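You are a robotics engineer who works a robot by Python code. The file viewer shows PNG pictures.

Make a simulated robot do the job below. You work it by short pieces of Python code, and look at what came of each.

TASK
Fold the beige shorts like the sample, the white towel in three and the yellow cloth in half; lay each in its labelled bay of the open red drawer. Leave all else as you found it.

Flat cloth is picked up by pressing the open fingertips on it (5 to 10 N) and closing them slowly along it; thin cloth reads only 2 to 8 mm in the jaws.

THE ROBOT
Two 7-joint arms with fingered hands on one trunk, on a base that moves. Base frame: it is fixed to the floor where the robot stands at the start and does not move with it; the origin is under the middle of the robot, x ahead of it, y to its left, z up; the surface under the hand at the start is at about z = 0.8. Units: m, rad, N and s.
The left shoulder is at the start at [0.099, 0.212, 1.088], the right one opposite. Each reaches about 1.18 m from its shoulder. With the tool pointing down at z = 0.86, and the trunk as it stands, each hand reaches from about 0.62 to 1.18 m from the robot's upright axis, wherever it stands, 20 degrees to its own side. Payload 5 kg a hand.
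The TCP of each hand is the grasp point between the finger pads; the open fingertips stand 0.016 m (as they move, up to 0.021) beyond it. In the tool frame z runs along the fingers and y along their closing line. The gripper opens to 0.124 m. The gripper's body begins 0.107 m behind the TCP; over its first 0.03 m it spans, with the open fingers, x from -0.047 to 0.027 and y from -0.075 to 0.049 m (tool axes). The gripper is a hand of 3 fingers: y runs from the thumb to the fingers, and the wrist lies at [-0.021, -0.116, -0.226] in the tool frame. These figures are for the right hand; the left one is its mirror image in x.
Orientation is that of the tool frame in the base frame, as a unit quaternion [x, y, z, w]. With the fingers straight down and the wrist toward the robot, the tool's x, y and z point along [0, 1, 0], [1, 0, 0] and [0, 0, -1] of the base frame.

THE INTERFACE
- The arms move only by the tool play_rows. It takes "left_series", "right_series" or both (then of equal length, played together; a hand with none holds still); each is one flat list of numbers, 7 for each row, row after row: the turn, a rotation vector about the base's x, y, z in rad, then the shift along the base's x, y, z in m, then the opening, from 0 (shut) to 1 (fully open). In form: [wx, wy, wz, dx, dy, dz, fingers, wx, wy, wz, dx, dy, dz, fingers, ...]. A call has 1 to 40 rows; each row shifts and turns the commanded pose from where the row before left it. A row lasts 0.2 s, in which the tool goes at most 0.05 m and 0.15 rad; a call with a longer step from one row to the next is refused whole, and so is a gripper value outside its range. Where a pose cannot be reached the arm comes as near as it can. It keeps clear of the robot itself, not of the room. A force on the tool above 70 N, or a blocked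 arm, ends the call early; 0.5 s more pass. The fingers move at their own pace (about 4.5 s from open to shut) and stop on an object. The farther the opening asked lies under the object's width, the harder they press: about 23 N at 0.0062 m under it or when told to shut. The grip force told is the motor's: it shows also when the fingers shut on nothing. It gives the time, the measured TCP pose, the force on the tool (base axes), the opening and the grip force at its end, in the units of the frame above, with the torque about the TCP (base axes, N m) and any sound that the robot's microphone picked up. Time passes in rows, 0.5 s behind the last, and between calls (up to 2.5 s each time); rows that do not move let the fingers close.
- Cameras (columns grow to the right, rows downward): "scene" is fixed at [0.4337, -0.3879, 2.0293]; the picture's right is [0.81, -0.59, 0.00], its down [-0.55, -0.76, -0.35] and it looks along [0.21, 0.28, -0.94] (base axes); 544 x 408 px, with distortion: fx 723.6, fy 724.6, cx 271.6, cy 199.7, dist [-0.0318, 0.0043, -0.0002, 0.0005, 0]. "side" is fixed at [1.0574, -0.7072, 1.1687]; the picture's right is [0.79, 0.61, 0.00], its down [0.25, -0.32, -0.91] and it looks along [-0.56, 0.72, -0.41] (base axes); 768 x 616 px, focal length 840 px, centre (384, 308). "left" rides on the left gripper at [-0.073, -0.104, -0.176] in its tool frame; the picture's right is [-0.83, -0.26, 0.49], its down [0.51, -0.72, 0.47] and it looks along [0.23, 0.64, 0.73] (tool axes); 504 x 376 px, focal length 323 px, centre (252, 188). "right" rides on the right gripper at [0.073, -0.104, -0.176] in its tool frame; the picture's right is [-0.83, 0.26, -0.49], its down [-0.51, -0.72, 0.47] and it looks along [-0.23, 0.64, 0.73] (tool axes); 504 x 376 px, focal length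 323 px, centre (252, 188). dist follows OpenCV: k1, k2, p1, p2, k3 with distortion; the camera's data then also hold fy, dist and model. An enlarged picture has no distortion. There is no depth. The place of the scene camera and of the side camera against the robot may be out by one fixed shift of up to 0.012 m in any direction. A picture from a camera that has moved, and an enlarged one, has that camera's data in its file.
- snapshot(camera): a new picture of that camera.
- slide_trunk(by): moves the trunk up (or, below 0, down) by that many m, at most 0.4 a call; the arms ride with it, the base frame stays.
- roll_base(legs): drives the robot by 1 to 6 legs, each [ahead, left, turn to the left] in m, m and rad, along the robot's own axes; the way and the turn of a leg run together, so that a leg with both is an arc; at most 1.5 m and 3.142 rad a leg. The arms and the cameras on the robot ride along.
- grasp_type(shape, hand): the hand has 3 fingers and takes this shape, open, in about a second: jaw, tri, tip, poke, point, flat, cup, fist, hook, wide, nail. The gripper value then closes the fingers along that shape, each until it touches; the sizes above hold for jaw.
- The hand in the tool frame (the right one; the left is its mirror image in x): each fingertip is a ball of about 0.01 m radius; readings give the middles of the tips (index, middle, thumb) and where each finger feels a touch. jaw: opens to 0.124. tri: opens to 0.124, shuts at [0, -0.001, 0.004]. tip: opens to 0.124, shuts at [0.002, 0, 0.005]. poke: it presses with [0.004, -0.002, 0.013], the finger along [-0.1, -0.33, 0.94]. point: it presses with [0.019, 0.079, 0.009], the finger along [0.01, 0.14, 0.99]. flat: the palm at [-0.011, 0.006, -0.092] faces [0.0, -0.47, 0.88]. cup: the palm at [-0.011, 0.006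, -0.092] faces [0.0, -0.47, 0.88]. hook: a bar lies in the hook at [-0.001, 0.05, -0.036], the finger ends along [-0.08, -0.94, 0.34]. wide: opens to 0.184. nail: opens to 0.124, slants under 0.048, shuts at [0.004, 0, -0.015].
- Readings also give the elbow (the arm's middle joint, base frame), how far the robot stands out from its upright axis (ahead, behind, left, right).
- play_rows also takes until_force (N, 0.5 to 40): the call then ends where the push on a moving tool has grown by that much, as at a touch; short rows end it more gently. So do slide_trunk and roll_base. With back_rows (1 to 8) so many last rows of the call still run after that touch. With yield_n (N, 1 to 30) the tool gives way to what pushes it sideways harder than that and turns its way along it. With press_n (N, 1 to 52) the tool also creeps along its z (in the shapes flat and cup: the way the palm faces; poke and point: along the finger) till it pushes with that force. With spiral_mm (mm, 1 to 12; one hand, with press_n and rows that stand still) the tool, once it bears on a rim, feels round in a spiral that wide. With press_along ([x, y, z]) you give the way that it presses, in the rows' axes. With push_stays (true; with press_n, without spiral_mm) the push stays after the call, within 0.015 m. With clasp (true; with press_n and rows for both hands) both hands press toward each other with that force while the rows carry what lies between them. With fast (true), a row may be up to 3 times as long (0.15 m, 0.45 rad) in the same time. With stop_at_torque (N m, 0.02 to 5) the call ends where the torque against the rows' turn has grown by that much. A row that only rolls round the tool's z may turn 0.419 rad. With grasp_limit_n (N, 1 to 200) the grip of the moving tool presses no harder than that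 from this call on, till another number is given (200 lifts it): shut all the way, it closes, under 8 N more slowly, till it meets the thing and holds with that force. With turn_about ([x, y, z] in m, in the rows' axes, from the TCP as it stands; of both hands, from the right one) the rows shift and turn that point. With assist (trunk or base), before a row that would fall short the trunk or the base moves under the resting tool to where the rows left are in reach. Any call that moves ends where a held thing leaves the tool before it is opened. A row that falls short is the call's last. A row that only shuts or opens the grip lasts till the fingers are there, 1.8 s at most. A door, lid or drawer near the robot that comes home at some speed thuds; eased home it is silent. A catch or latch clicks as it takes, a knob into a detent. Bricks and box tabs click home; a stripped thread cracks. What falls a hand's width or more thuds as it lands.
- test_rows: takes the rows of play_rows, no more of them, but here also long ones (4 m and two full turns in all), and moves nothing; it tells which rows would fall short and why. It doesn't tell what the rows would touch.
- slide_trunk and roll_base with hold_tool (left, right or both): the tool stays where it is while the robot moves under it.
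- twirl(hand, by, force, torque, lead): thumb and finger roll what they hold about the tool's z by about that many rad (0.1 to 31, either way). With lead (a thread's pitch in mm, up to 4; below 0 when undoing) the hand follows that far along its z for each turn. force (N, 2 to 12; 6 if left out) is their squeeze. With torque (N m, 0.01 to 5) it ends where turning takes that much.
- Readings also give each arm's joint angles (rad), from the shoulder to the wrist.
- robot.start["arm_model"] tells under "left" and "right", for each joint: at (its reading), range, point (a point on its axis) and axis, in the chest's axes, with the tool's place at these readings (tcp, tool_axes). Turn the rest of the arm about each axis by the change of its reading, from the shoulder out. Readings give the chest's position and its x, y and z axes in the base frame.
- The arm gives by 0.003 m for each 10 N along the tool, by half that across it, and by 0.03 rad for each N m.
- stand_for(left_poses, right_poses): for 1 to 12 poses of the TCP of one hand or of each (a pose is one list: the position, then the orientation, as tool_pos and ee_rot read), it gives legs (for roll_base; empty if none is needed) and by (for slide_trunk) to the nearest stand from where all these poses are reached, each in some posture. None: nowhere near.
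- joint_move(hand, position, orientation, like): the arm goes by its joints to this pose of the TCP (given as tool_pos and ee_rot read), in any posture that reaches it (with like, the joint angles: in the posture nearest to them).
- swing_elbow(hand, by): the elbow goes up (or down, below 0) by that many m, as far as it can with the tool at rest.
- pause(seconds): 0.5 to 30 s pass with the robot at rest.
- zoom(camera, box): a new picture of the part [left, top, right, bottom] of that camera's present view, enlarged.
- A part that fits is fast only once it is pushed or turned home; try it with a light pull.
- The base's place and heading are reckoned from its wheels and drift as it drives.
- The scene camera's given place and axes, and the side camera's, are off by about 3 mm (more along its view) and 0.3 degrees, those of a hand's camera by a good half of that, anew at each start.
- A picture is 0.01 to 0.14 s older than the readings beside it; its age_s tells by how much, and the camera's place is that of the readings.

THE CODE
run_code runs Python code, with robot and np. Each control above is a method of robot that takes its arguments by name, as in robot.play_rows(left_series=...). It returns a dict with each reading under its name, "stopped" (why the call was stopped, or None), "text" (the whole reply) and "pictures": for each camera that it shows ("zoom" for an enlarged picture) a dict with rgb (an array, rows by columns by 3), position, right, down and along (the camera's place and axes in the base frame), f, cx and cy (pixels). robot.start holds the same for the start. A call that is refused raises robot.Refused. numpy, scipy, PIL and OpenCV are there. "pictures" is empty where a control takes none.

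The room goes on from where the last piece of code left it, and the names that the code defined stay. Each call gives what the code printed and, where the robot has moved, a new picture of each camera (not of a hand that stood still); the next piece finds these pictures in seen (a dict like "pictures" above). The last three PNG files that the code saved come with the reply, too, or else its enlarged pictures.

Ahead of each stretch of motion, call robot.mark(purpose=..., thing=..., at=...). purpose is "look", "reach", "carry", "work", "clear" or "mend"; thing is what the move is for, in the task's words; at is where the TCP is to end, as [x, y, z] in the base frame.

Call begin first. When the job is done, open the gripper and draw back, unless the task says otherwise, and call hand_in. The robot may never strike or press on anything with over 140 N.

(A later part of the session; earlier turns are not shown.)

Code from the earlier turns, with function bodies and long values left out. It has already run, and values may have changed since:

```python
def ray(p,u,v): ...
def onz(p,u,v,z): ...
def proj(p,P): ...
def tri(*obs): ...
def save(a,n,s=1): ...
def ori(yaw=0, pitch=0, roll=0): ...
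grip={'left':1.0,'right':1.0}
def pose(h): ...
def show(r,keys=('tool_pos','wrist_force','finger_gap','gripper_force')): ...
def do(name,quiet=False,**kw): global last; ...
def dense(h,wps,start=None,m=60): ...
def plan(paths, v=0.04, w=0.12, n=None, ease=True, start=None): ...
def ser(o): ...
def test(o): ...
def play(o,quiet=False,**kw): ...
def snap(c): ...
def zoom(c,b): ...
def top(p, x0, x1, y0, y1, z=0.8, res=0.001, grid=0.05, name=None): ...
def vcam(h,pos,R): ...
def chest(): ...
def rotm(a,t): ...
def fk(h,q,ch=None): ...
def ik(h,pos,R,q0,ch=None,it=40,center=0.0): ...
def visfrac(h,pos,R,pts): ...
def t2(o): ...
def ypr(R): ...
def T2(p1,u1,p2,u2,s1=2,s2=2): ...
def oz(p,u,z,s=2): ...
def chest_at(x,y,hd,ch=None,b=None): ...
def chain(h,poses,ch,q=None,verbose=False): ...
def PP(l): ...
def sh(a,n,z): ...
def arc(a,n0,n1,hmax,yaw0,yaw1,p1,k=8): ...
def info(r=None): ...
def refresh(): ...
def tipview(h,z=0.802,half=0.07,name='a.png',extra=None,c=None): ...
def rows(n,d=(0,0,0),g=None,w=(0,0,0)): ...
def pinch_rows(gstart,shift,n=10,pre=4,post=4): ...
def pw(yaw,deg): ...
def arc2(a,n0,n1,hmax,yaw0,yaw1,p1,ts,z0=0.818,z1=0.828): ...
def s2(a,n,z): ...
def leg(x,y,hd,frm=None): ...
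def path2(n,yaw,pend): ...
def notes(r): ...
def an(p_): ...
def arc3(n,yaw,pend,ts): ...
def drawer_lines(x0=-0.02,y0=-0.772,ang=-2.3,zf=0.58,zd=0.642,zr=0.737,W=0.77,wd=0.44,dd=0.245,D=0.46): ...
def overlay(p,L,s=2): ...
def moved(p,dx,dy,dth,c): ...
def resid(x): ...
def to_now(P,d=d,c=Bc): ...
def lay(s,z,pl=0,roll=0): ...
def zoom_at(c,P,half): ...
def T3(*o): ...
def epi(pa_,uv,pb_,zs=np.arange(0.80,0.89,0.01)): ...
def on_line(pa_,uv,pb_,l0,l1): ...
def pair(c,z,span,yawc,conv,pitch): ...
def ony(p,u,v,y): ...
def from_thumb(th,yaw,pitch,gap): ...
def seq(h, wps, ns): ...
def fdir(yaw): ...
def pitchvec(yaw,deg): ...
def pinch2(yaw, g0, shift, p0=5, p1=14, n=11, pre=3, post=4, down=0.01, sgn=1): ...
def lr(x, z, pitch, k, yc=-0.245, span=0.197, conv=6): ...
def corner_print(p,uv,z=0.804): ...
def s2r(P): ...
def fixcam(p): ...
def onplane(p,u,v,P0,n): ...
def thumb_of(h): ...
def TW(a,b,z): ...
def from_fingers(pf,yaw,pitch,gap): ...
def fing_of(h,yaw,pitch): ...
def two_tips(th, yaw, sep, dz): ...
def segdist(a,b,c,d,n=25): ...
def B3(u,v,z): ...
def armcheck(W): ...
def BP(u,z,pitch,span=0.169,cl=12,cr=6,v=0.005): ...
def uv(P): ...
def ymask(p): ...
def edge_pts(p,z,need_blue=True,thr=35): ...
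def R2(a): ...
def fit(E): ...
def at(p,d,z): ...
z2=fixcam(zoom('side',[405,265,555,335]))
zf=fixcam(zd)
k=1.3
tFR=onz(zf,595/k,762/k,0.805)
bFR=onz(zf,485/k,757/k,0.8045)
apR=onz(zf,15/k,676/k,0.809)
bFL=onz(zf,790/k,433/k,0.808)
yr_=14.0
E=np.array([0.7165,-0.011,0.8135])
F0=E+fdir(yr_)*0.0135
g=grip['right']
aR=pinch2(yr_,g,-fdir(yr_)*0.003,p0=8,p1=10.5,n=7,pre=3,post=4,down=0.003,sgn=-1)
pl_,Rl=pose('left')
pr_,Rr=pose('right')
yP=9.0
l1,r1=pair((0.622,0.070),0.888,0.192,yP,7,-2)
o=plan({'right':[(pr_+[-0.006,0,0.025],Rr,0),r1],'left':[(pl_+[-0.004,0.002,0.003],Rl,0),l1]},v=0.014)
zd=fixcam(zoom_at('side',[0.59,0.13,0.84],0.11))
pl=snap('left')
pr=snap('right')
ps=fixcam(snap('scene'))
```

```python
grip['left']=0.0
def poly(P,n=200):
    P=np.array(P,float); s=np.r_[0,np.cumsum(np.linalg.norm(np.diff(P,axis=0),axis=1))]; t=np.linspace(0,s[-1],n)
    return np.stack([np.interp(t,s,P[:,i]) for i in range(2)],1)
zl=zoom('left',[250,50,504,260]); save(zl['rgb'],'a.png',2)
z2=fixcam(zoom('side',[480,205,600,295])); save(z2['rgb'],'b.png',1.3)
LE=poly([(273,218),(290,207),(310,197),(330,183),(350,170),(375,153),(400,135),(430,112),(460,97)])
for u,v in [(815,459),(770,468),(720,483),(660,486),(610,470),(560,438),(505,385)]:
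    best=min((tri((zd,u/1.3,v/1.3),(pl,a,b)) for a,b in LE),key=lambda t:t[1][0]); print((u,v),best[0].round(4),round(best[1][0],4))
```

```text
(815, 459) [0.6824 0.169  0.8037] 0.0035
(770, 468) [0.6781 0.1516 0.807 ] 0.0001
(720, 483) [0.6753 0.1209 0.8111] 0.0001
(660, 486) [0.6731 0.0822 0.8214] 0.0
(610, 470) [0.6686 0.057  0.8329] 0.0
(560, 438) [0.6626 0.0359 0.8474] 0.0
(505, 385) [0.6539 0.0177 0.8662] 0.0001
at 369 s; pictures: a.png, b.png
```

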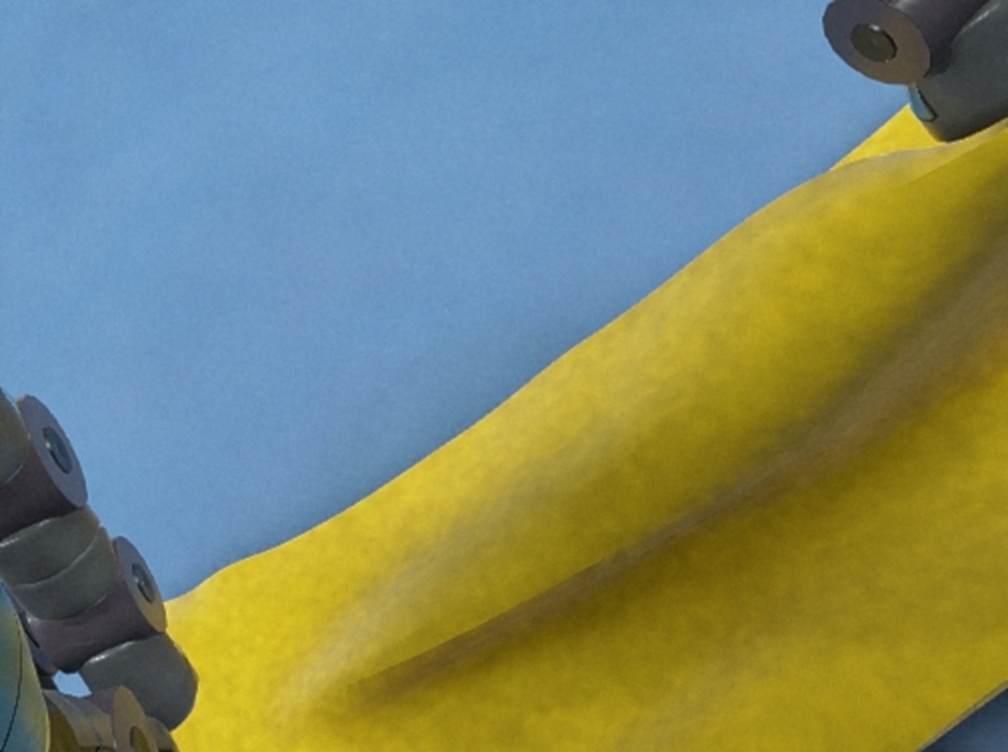

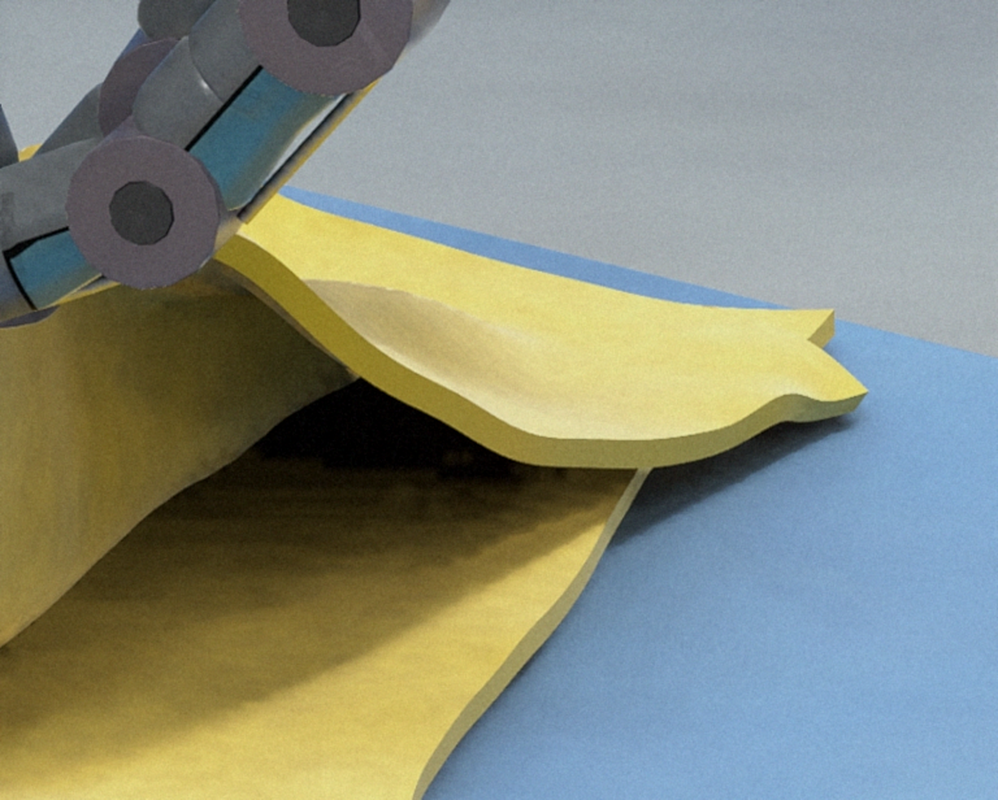

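```python
o=plan({'right':[(np.array([0.615,-0.028,0.94]),ori(16,2),0)],'left':[(np.array([0.655,0.15,0.885]),ori(-8,-4),0.30)]},n=8)
print(t2(o))
robot.mark(purpose='mend',thing='yellow cloth',at=[0.615,-0.028,0.94])
r=play(o)
info()
zd=fixcam(zoom_at('side',[0.60,0.13,0.85],0.11)); save(zd['rgb'],'a.png',1.3)
pl=snap('left'); pr=snap('right'); save(np.hstack([pl['rgb'],pr['rgb']]),'b.png',1.5)
ps=fixcam(snap('scene')); top(ps,0.5,0.85,-0.16,0.24,z=0.804,res=0.0006,name='c.png')
```

```text
every row is in reach
t 371.7 stopped: None
  left tool_pos=[0.6556, 0.1496, 0.885] wrist_force=[0.6, -0.6, 0.4] finger_gap=0.0386 gripper_force=0.0
  right tool_pos=[0.615, -0.0276, 0.9401] wrist_force=[0.2, 0.3, -0.4] finger_gap=0.0038 gripper_force=22.2
left q [2.175, 0.756, -1.491, 2.037, 1.044, -1.443, 1.244] elbow [0.4372, 0.609, 1.088] ypr [-8.1 -4.  -0. ] tips [[0.6815, 0.1358, 0.8784], [0.6867, 0.1612, 0.8777], [0.6271, 0.1543, 0.8842]]
right q [1.749, 0.771, -0.864, 2.138, 0.991, -1.578, 0.735] elbow [0.308, -0.423, 0.9579] ypr [16.1  1.8 -0.3] tips [[0.6237, -0.0172, 0.9344], [0.6269, -0.0407, 0.9363], [0.6079, -0.0282, 0.9375]]
base [-0.0801, 0.138, -0.086] chest [0.0035, 0.1322, 1.1052]
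at 372 s; pictures: scene, right, left, side, a.png, b.png, c.png
```

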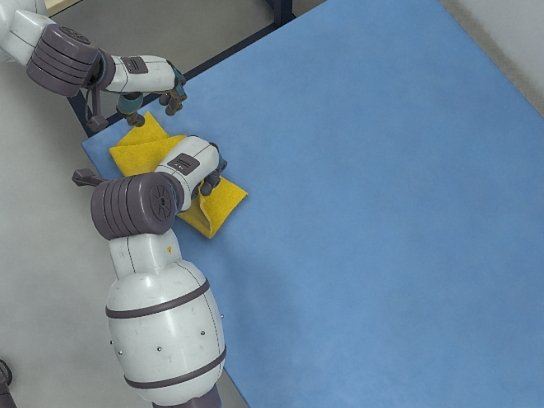

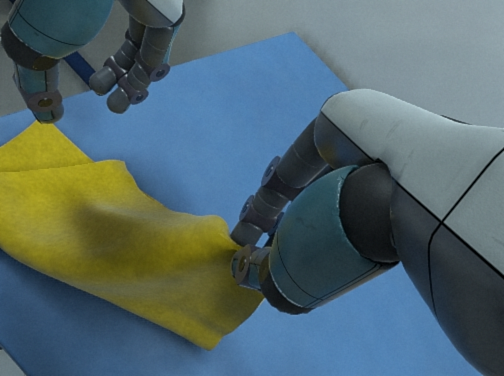

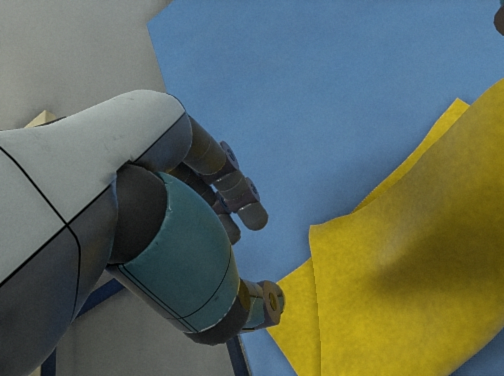

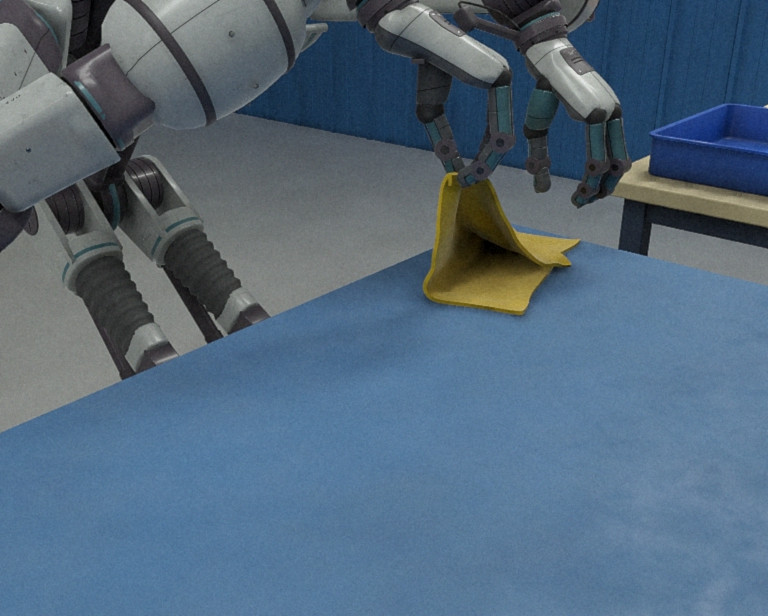

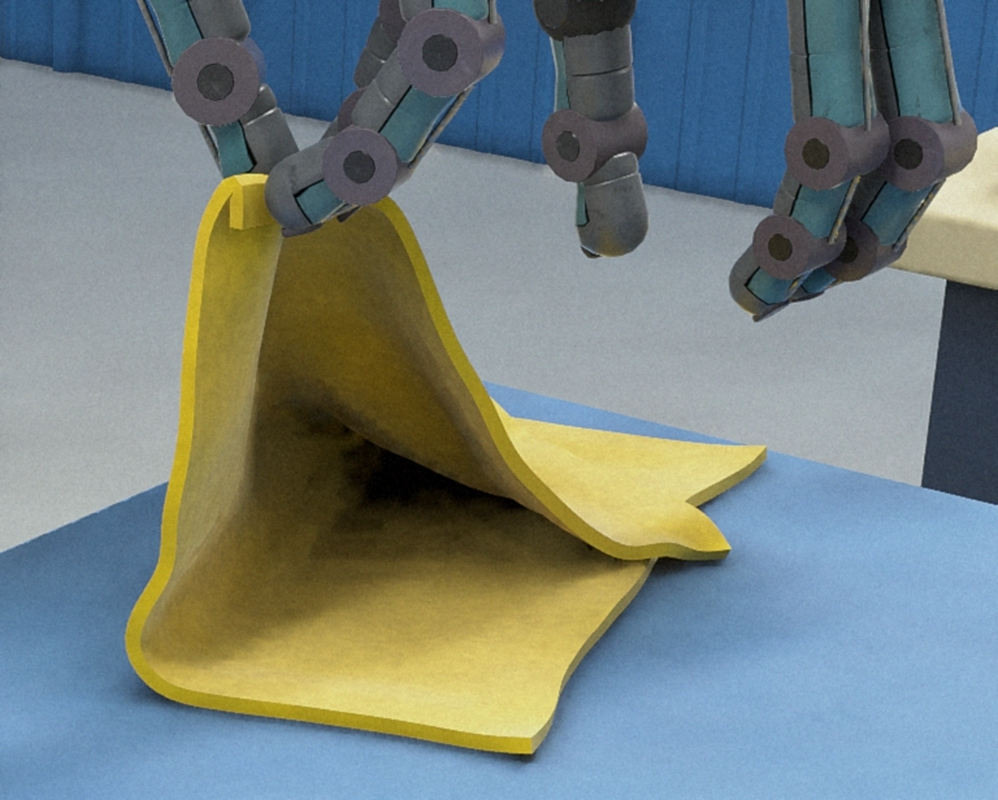

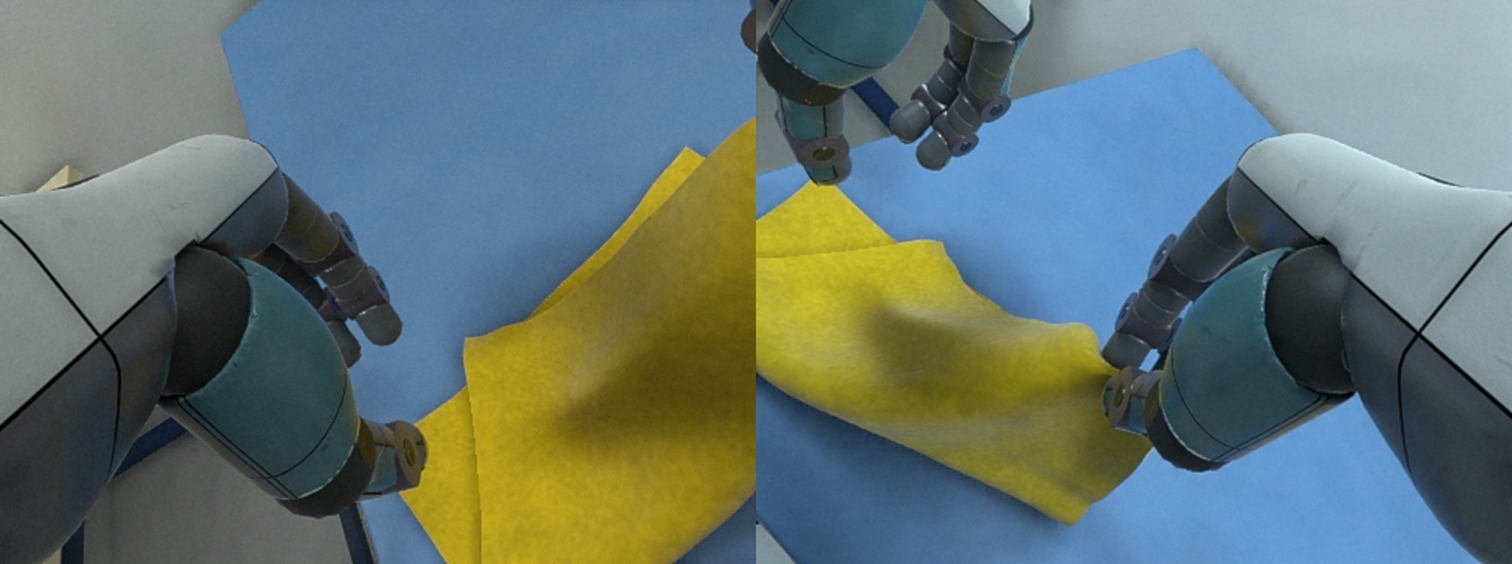

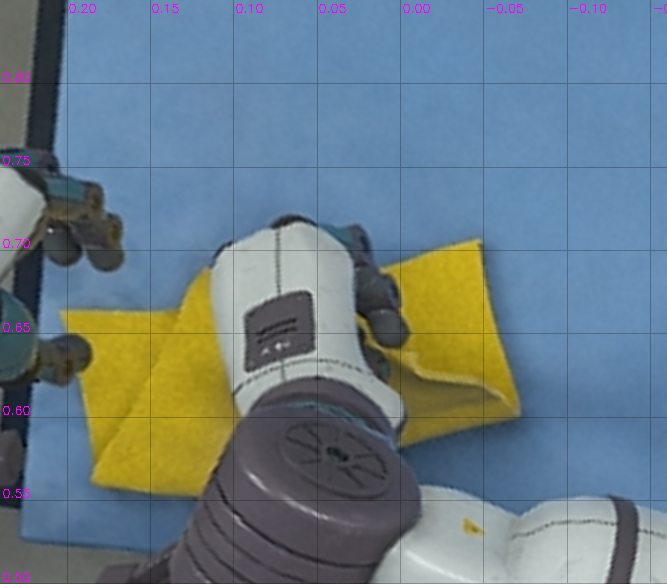

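```python
print('corner',tri((zd,730/1.3,549/1.3),(pl,310,225),(pr,125,160)))
LE=poly([(310,225),(322,224),(335,218),(352,211),(375,192),(400,170),(430,145),(470,107)])
for u,v in [(700,548),(670,543),(630,546),(590,527),(550,492),(510,445)]:
    best=min((tri((zd,u/1.3,v/1.3),(pl,a,b)) for a,b in LE),key=lambda t:t[1][0]); print((u,v),best[0].round(4),round(best[1][0],4))
print('bottom edge',[onz(pl,u,v,0.804).round(4) for u,v in [(283,277),(310,258),(355,208),(400,165),(459,98)]])
tipview('left',z=0.81,half=0.08,name='a.png',c=np.array([0.66,0.11]))
```

```text
corner (array([0.6916, 0.1172, 0.8033]), [0.001002572847761791, 0.003752003115914199, 0.004178224501974384])
(700, 548) [0.6864 0.1079 0.8044] 0.0001
(670, 543) [0.6809 0.0979 0.8079] 0.0
(630, 546) [0.6755 0.0815 0.8109] 0.0001
(590, 527) [0.6704 0.0643 0.8211] 0.0001
(550, 492) [0.6652 0.0467 0.8359] 0.0
(510, 445) [0.6589 0.0322 0.8528] 0.0
bottom edge [array([0.6653, 0.1589, 0.804 ]), array([0.6651, 0.1298, 0.804 ]), array([0.6781, 0.0734, 0.804 ]), array([0.6857, 0.0215, 0.804 ]), array([ 0.7036, -0.0525,  0.804 ])]
at 372 s; pictures: a.png
```

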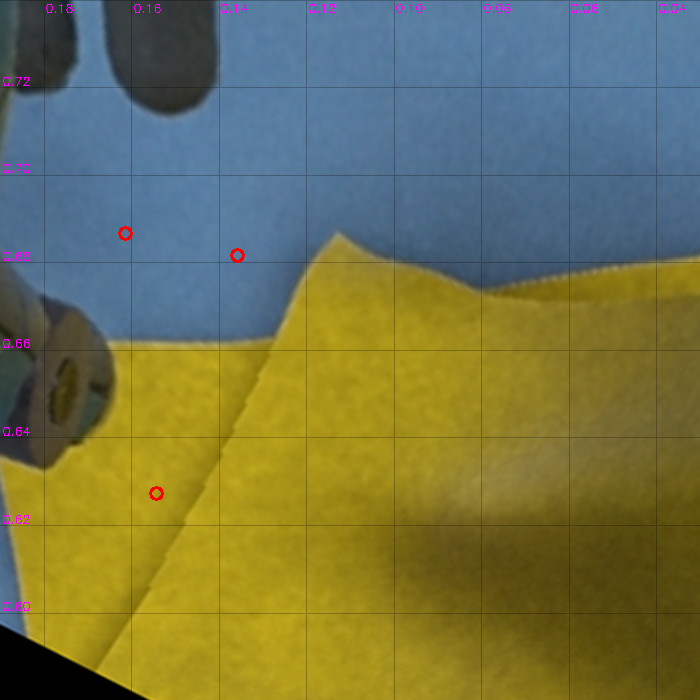

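```python
g=0.415
o=plan({'right':[(np.array([0.565,-0.036,0.925]),ori(16,6),0),(np.array([0.522,-0.046,0.868]),ori(16,8),0)]},v=0.018)
a2=seq('right',[(pose('right')[0],pose('right')[1],0)],[1])
pE=np.array([0.522,-0.046,0.868])
aR=np.vstack([o['right'],rows(5,(-0.006,0,0.004),np.linspace(0,0.22,6)[1:],pitchvec(16,-6)),rows(4,(0.01,0.002,0.045),np.linspace(0.22,0.40,5)[1:])])
print(len(aR),t2({'right':aR}))
robot.mark(purpose='mend',thing='yellow cloth',at=list(pE))
r=play({'right':aR})
info()
zd=fixcam(zoom_at('side',[0.56,0.13,0.83],0.12)); save(zd['rgb'],'a.png',1.3)
pl=snap('left'); pr=snap('right'); save(np.hstack([pl['rgb'],pr['rgb']]),'b.png',1.5)
ps=fixcam(snap('scene')); top(ps,0.42,0.8,-0.16,0.24,z=0.804,res=0.0006,name='c.png')
```

```text
18 every row is in reach
t 375.9 stopped: None
  left tool_pos=[0.6556, 0.1497, 0.8848] wrist_force=[0.3, -0.5, 0.3] finger_gap=0.0386 gripper_force=0.1
  right tool_pos=[0.5256, -0.0442, 0.9165] wrist_force=[0.2, 0.3, -0.2] finger_gap=0.0473 gripper_force=0.0
left q [2.176, 0.756, -1.491, 2.037, 1.044, -1.443, 1.246] elbow [0.4372, 0.609, 1.088] ypr [-8.1 -4.  -0. ] tips [[0.6815, 0.1359, 0.8782], [0.6867, 0.1613, 0.8775], [0.6271, 0.1544, 0.884]]
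right q [1.655, 0.916, -0.827, 2.37, 1.007, -1.567, 0.843] elbow [0.2482, -0.4669, 0.9531] ypr [15.9  2.2  0.2] tips [[0.5565, -0.027, 0.9126], [0.5628, -0.0505, 0.9128], [0.4918, -0.0536, 0.9124]]
base [-0.0801, 0.1381, -0.086] chest [0.0036, 0.1323, 1.1044]
at 376 s; pictures: scene, right, side, a.png, b.png, c.png
```

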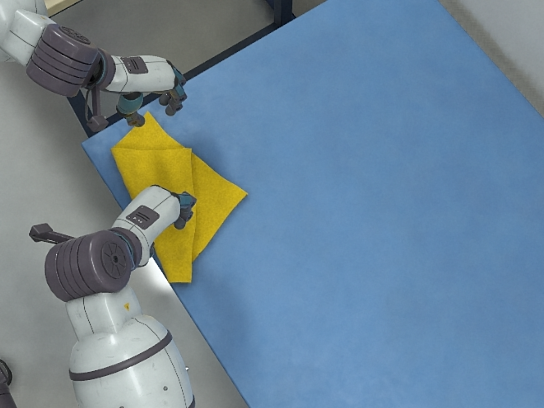

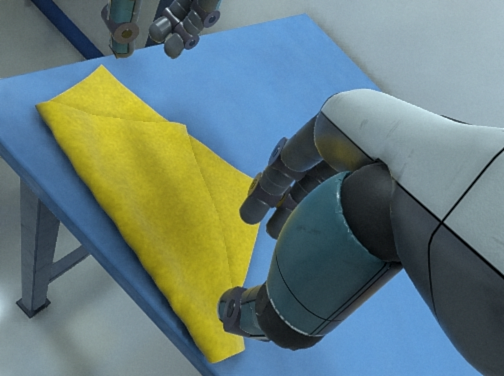

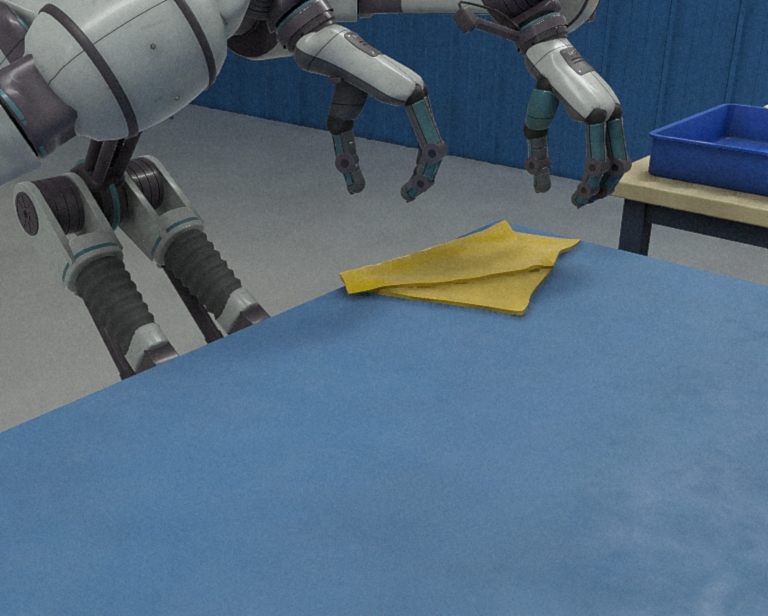

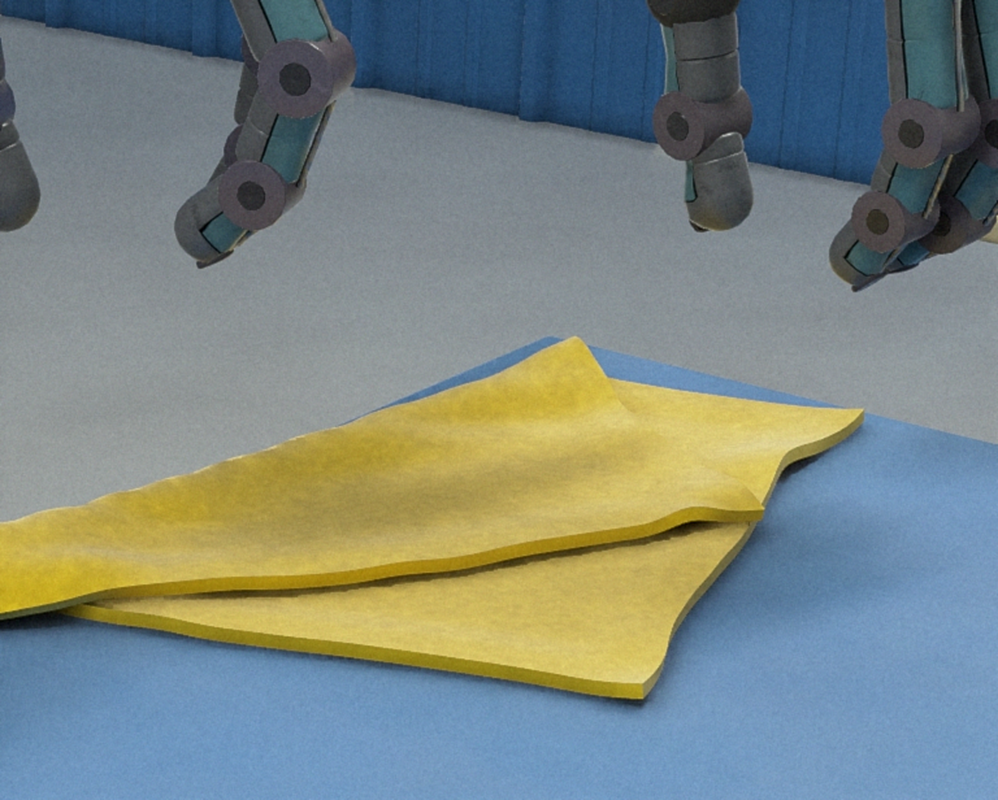

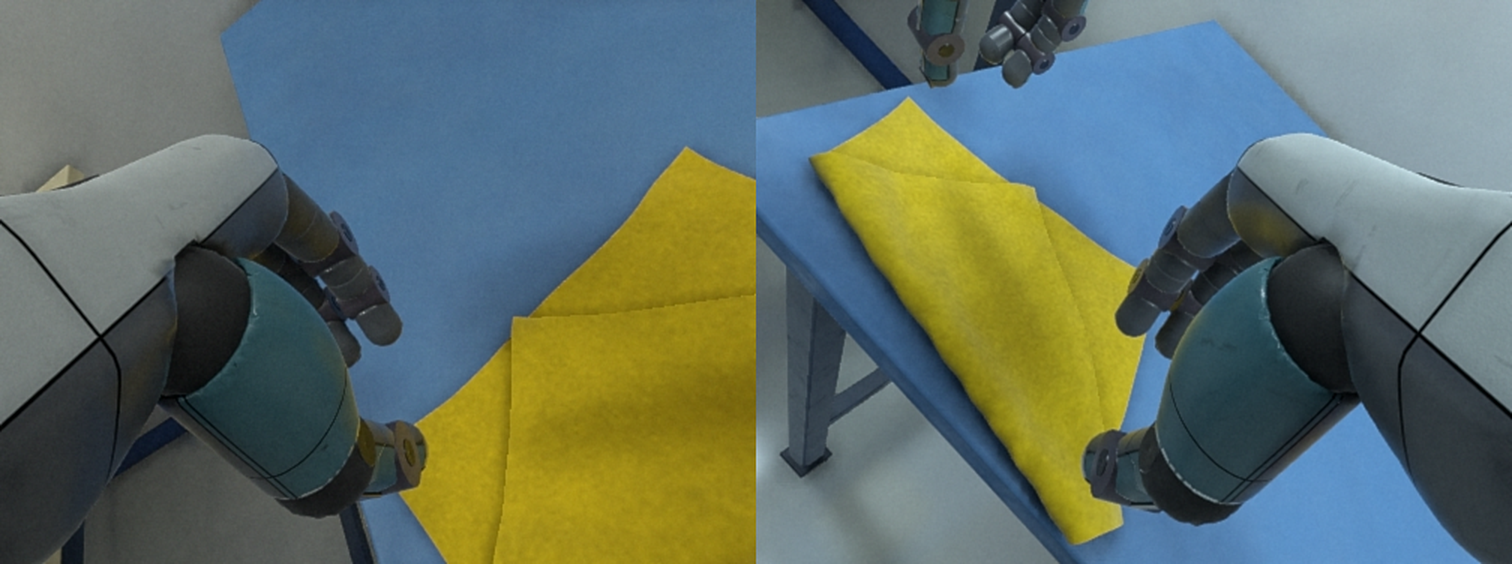

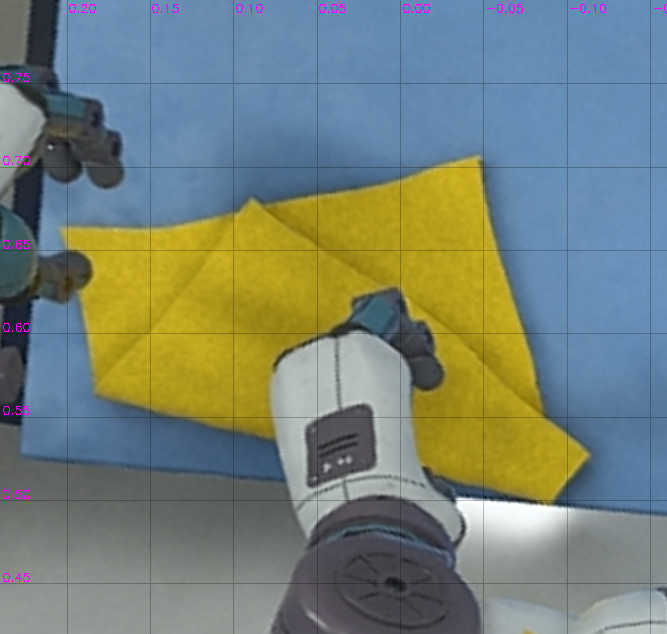

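```python
gap=0.046; yl_,yr_=3.0,17.0
FL=np.array([0.6645,0.167,0.822])+fdir(yl_)*0.016; FR=np.array([0.6975,-0.013,0.822])+fdir(yr_)*0.016
wl=from_fingers(FL,yl_,-2,gap); wr=from_fingers(FR,yr_,-2,gap)
o=plan({'left':[(wl[0]+[0,0,0.02],wl[1],wl[2]),wl],'right':[(wr[0]+[-0.025,-0.004,0.022],wr[1],wr[2]),wr]},v=0.026)
print(t2(o),np.linalg.norm(wl[0]-wr[0]))
robot.mark(purpose='mend',thing='yellow cloth',at=list(wr[0]))
r=play(o)
info()
tipview('left',z=0.805,half=0.07,name='a.png'); tipview('right',z=0.805,half=0.07,name='b.png')
```

```text
every row is in reach 0.18685500082687334
t 378.2 stopped: None
  left tool_pos=[0.6488, 0.1659, 0.828] wrist_force=[0.2, -0.5, 0.5] finger_gap=0.0462 gripper_force=0.1
  right tool_pos=[0.683, -0.0171, 0.8276] wrist_force=[0.0, 0.0, -0.1] finger_gap=0.0448 gripper_force=0.1
left q [2.105, 0.764, -1.543, 2.084, 0.888, -1.504, 1.48] elbow [0.433, 0.6129, 1.0599] ypr [ 2.9 -2.  -0.2] tips [[0.6802, 0.1581, 0.8217], [0.6797, 0.1839, 0.8221], [0.616, 0.1639, 0.8257]]
right q [1.66, 0.689, -0.956, 1.922, 0.894, -1.435, 0.623] elbow [0.3191, -0.3911, 0.912] ypr [16.9 -2.   0.2] tips [[0.7117, 0.0, 0.8218], [0.719, -0.0223, 0.8221], [0.6504, -0.0269, 0.8253]]
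base [-0.0801, 0.138, -0.086] chest [0.0035, 0.1322, 1.1044]
at 378 s; pictures: scene, right, left, side, a.png, b.png
```

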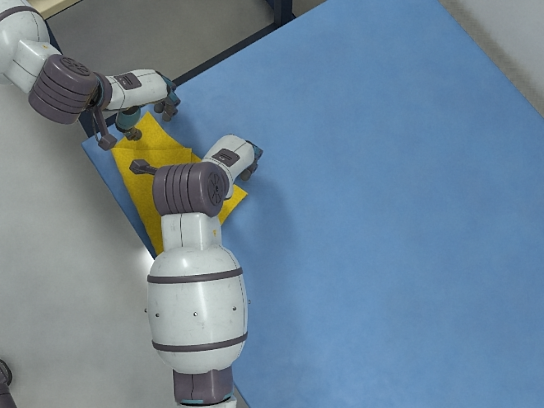

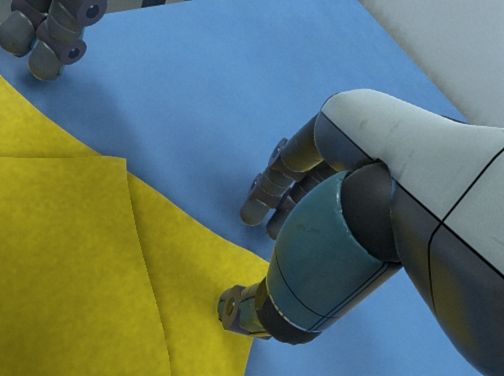

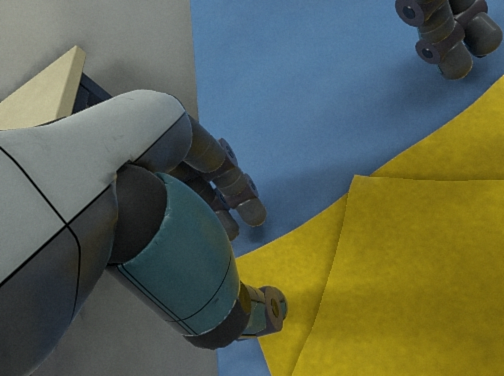

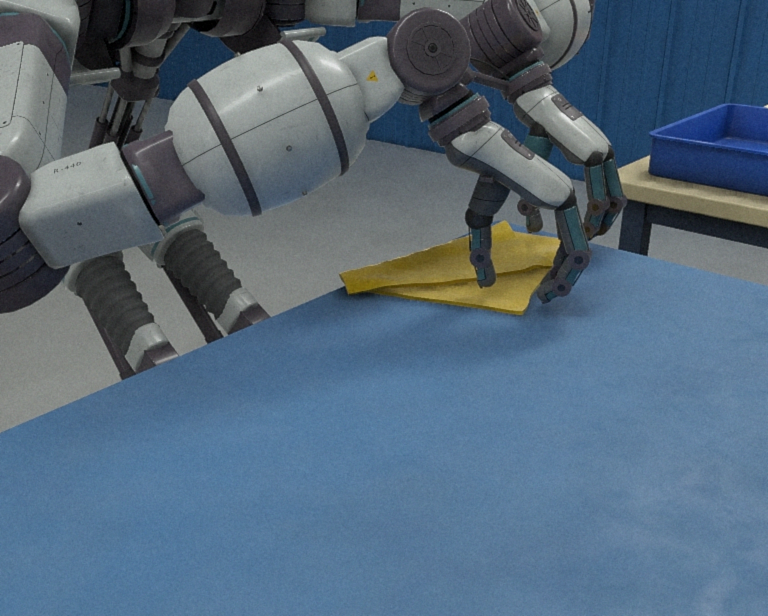

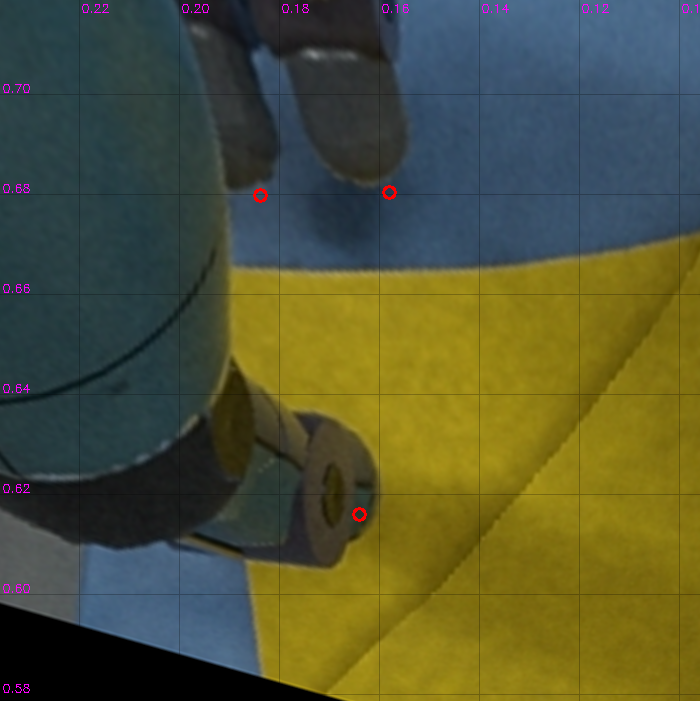

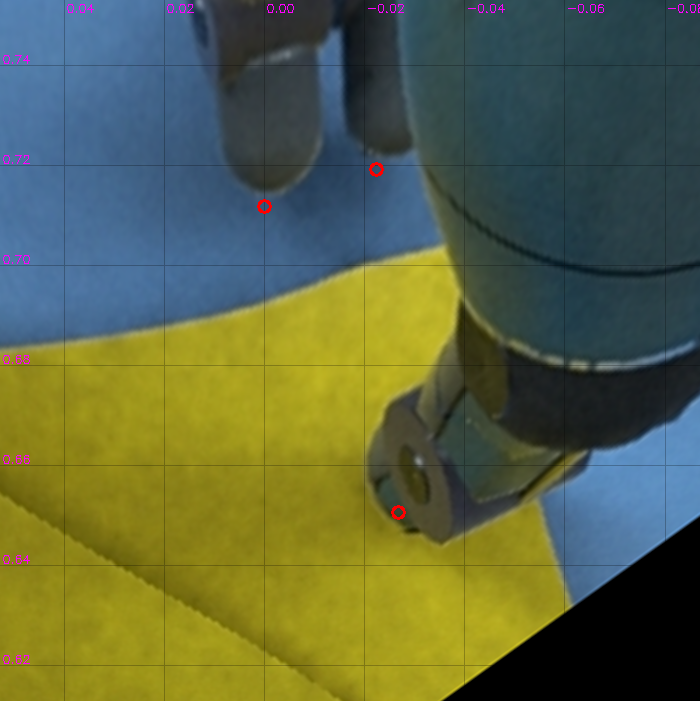

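```python
gL,gR=grip['left'],grip['right']
aL=pinch2(yl_,gL,fdir(yl_)*0.002,p0=2,p1=6,n=10,down=0.008,sgn=-1); aR=pinch2(yr_,gR,fdir(yr_)*0.002,p0=2,p1=6,n=10,down=0.008,sgn=-1)
aR[0,3:6]-=fdir(yr_)*0.002
robot.mark(purpose='mend',thing='yellow cloth',at=[0.683,-0.017,0.815])
r=play({'right':aR,'left':aL},press_n=9)
pl_,Rl=pose('left'); pr_,Rr=pose('right'); sp=np.linalg.norm(pl_-pr_); print('span',sp)
c0=(pl_+pr_)/2
l0,r0=pair(c0,0.84,sp-0.003,10.4,7,-4)
l1,r1=pair(c0+[-0.005,-0.005,0],0.93,sp-0.004,6,7,0)
o=plan({'left':[l0,l1],'right':[r0,r1]},v=0.018)
r=play(o)
zd=fixcam(zoom_at('side',[0.60,0.13,0.87],0.13)); save(zd['rgb'],'a.png',1.3)
pl=snap('left'); pr=snap('right'); save(np.hstack([pl['rgb'],pr['rgb']]),'b.png',1.5)
```

```text
t 382.5 stopped: None
  left tool_pos=[0.6506, 0.1654, 0.8147] wrist_force=[1.9, -1.6, 9.9] finger_gap=0.0051 gripper_force=23.1
  right tool_pos=[0.683, -0.0172, 0.8154] wrist_force=[2.5, -1.6, 10.1] finger_gap=0.0082 gripper_force=23.0
span 0.18545352517544658
t 384.6 stopped: None
  left tool_pos=[0.652, 0.1598, 0.9244] wrist_force=[0.5, -0.3, 0.4] finger_gap=0.0 gripper_force=22.7
  right tool_pos=[0.6702, -0.0209, 0.9244] wrist_force=[0.1, 0.5, -0.2] finger_gap=0.0051 gripper_force=23.5
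at 385 s; pictures: scene, right, left, side, a.png, b.png
```

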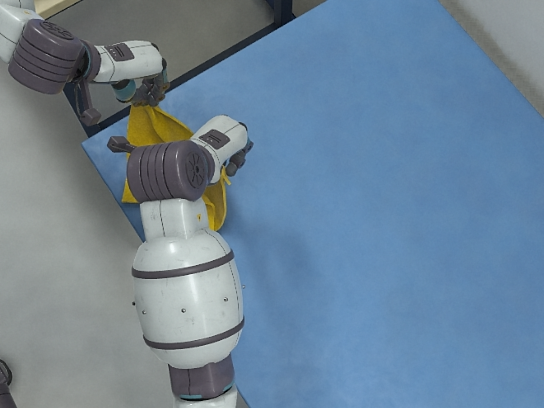

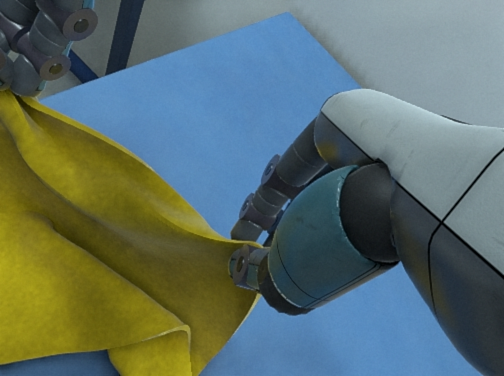

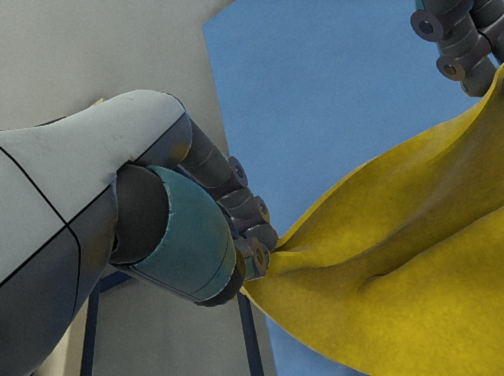

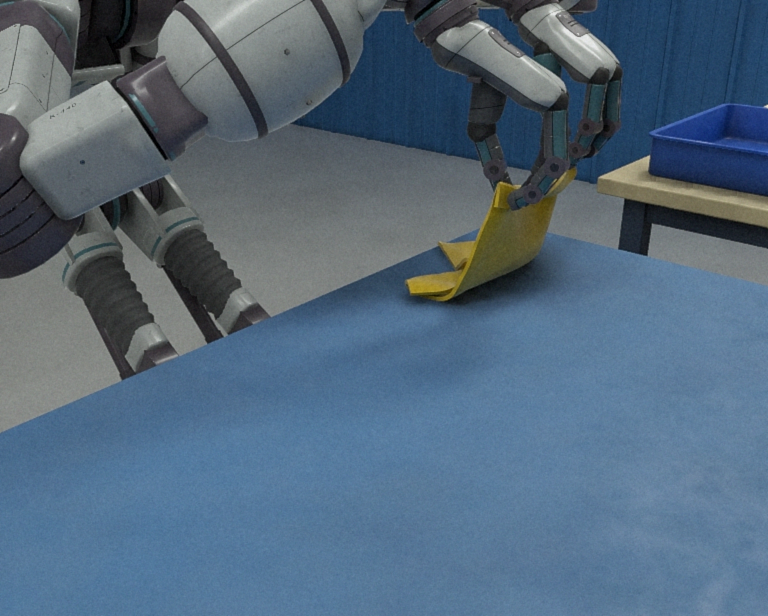

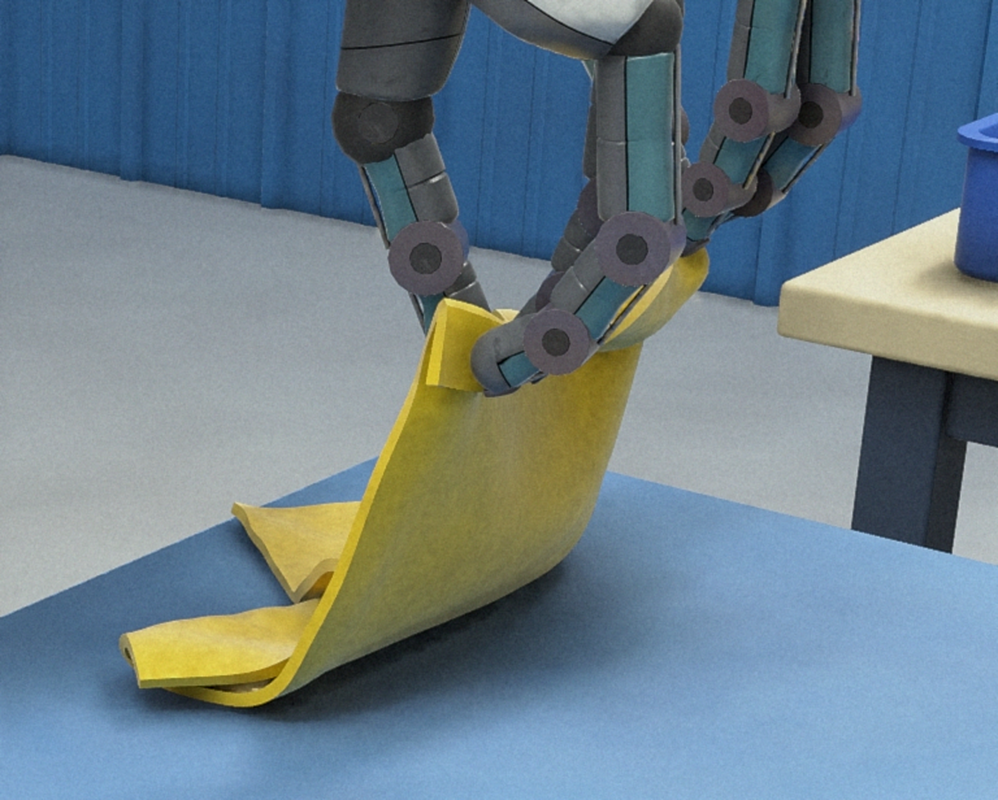

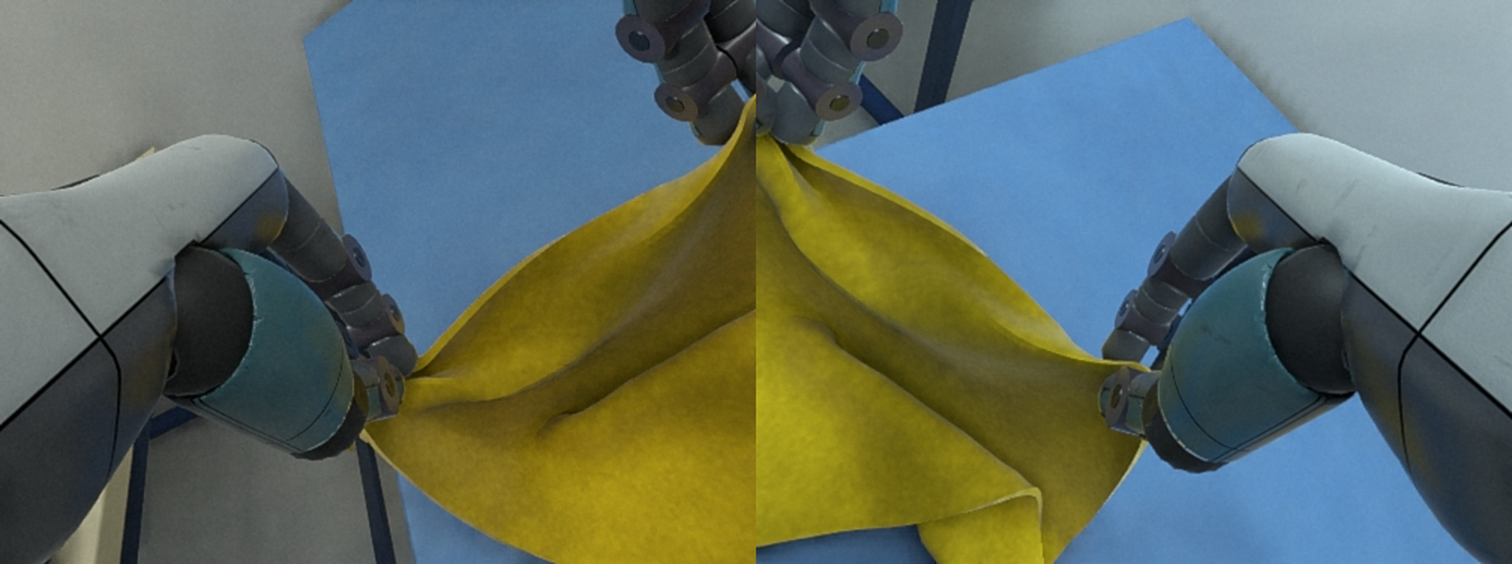

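```python
sp2=0.181
l2,r2=pair((0.645,0.05),1.055,sp2,-4,7,4)
o=plan({'left':[l2],'right':[r2]},v=0.024)
robot.mark(purpose='mend',thing='yellow cloth',at=list(r2[0]))
r=play(o)
zd=fixcam(zoom_at('side',[0.61,0.11,0.94],0.15)); save(zd['rgb'],'a.png',1.3)
pl=snap('left'); pr=snap('right'); save(np.hstack([pl['rgb'],pr['rgb']]),'b.png',1.5)
```

```text
t 387.2 stopped: None
  left tool_pos=[0.651, 0.1406, 1.0549] wrist_force=[0.5, -0.4, -0.1] finger_gap=0.0 gripper_force=23.2
  right tool_pos=[0.6391, -0.04, 1.0552] wrist_force=[0.3, 0.2, -0.2] finger_gap=0.0051 gripper_force=22.5
at 390 s; pictures: scene, right, left, side, a.png, b.png
```

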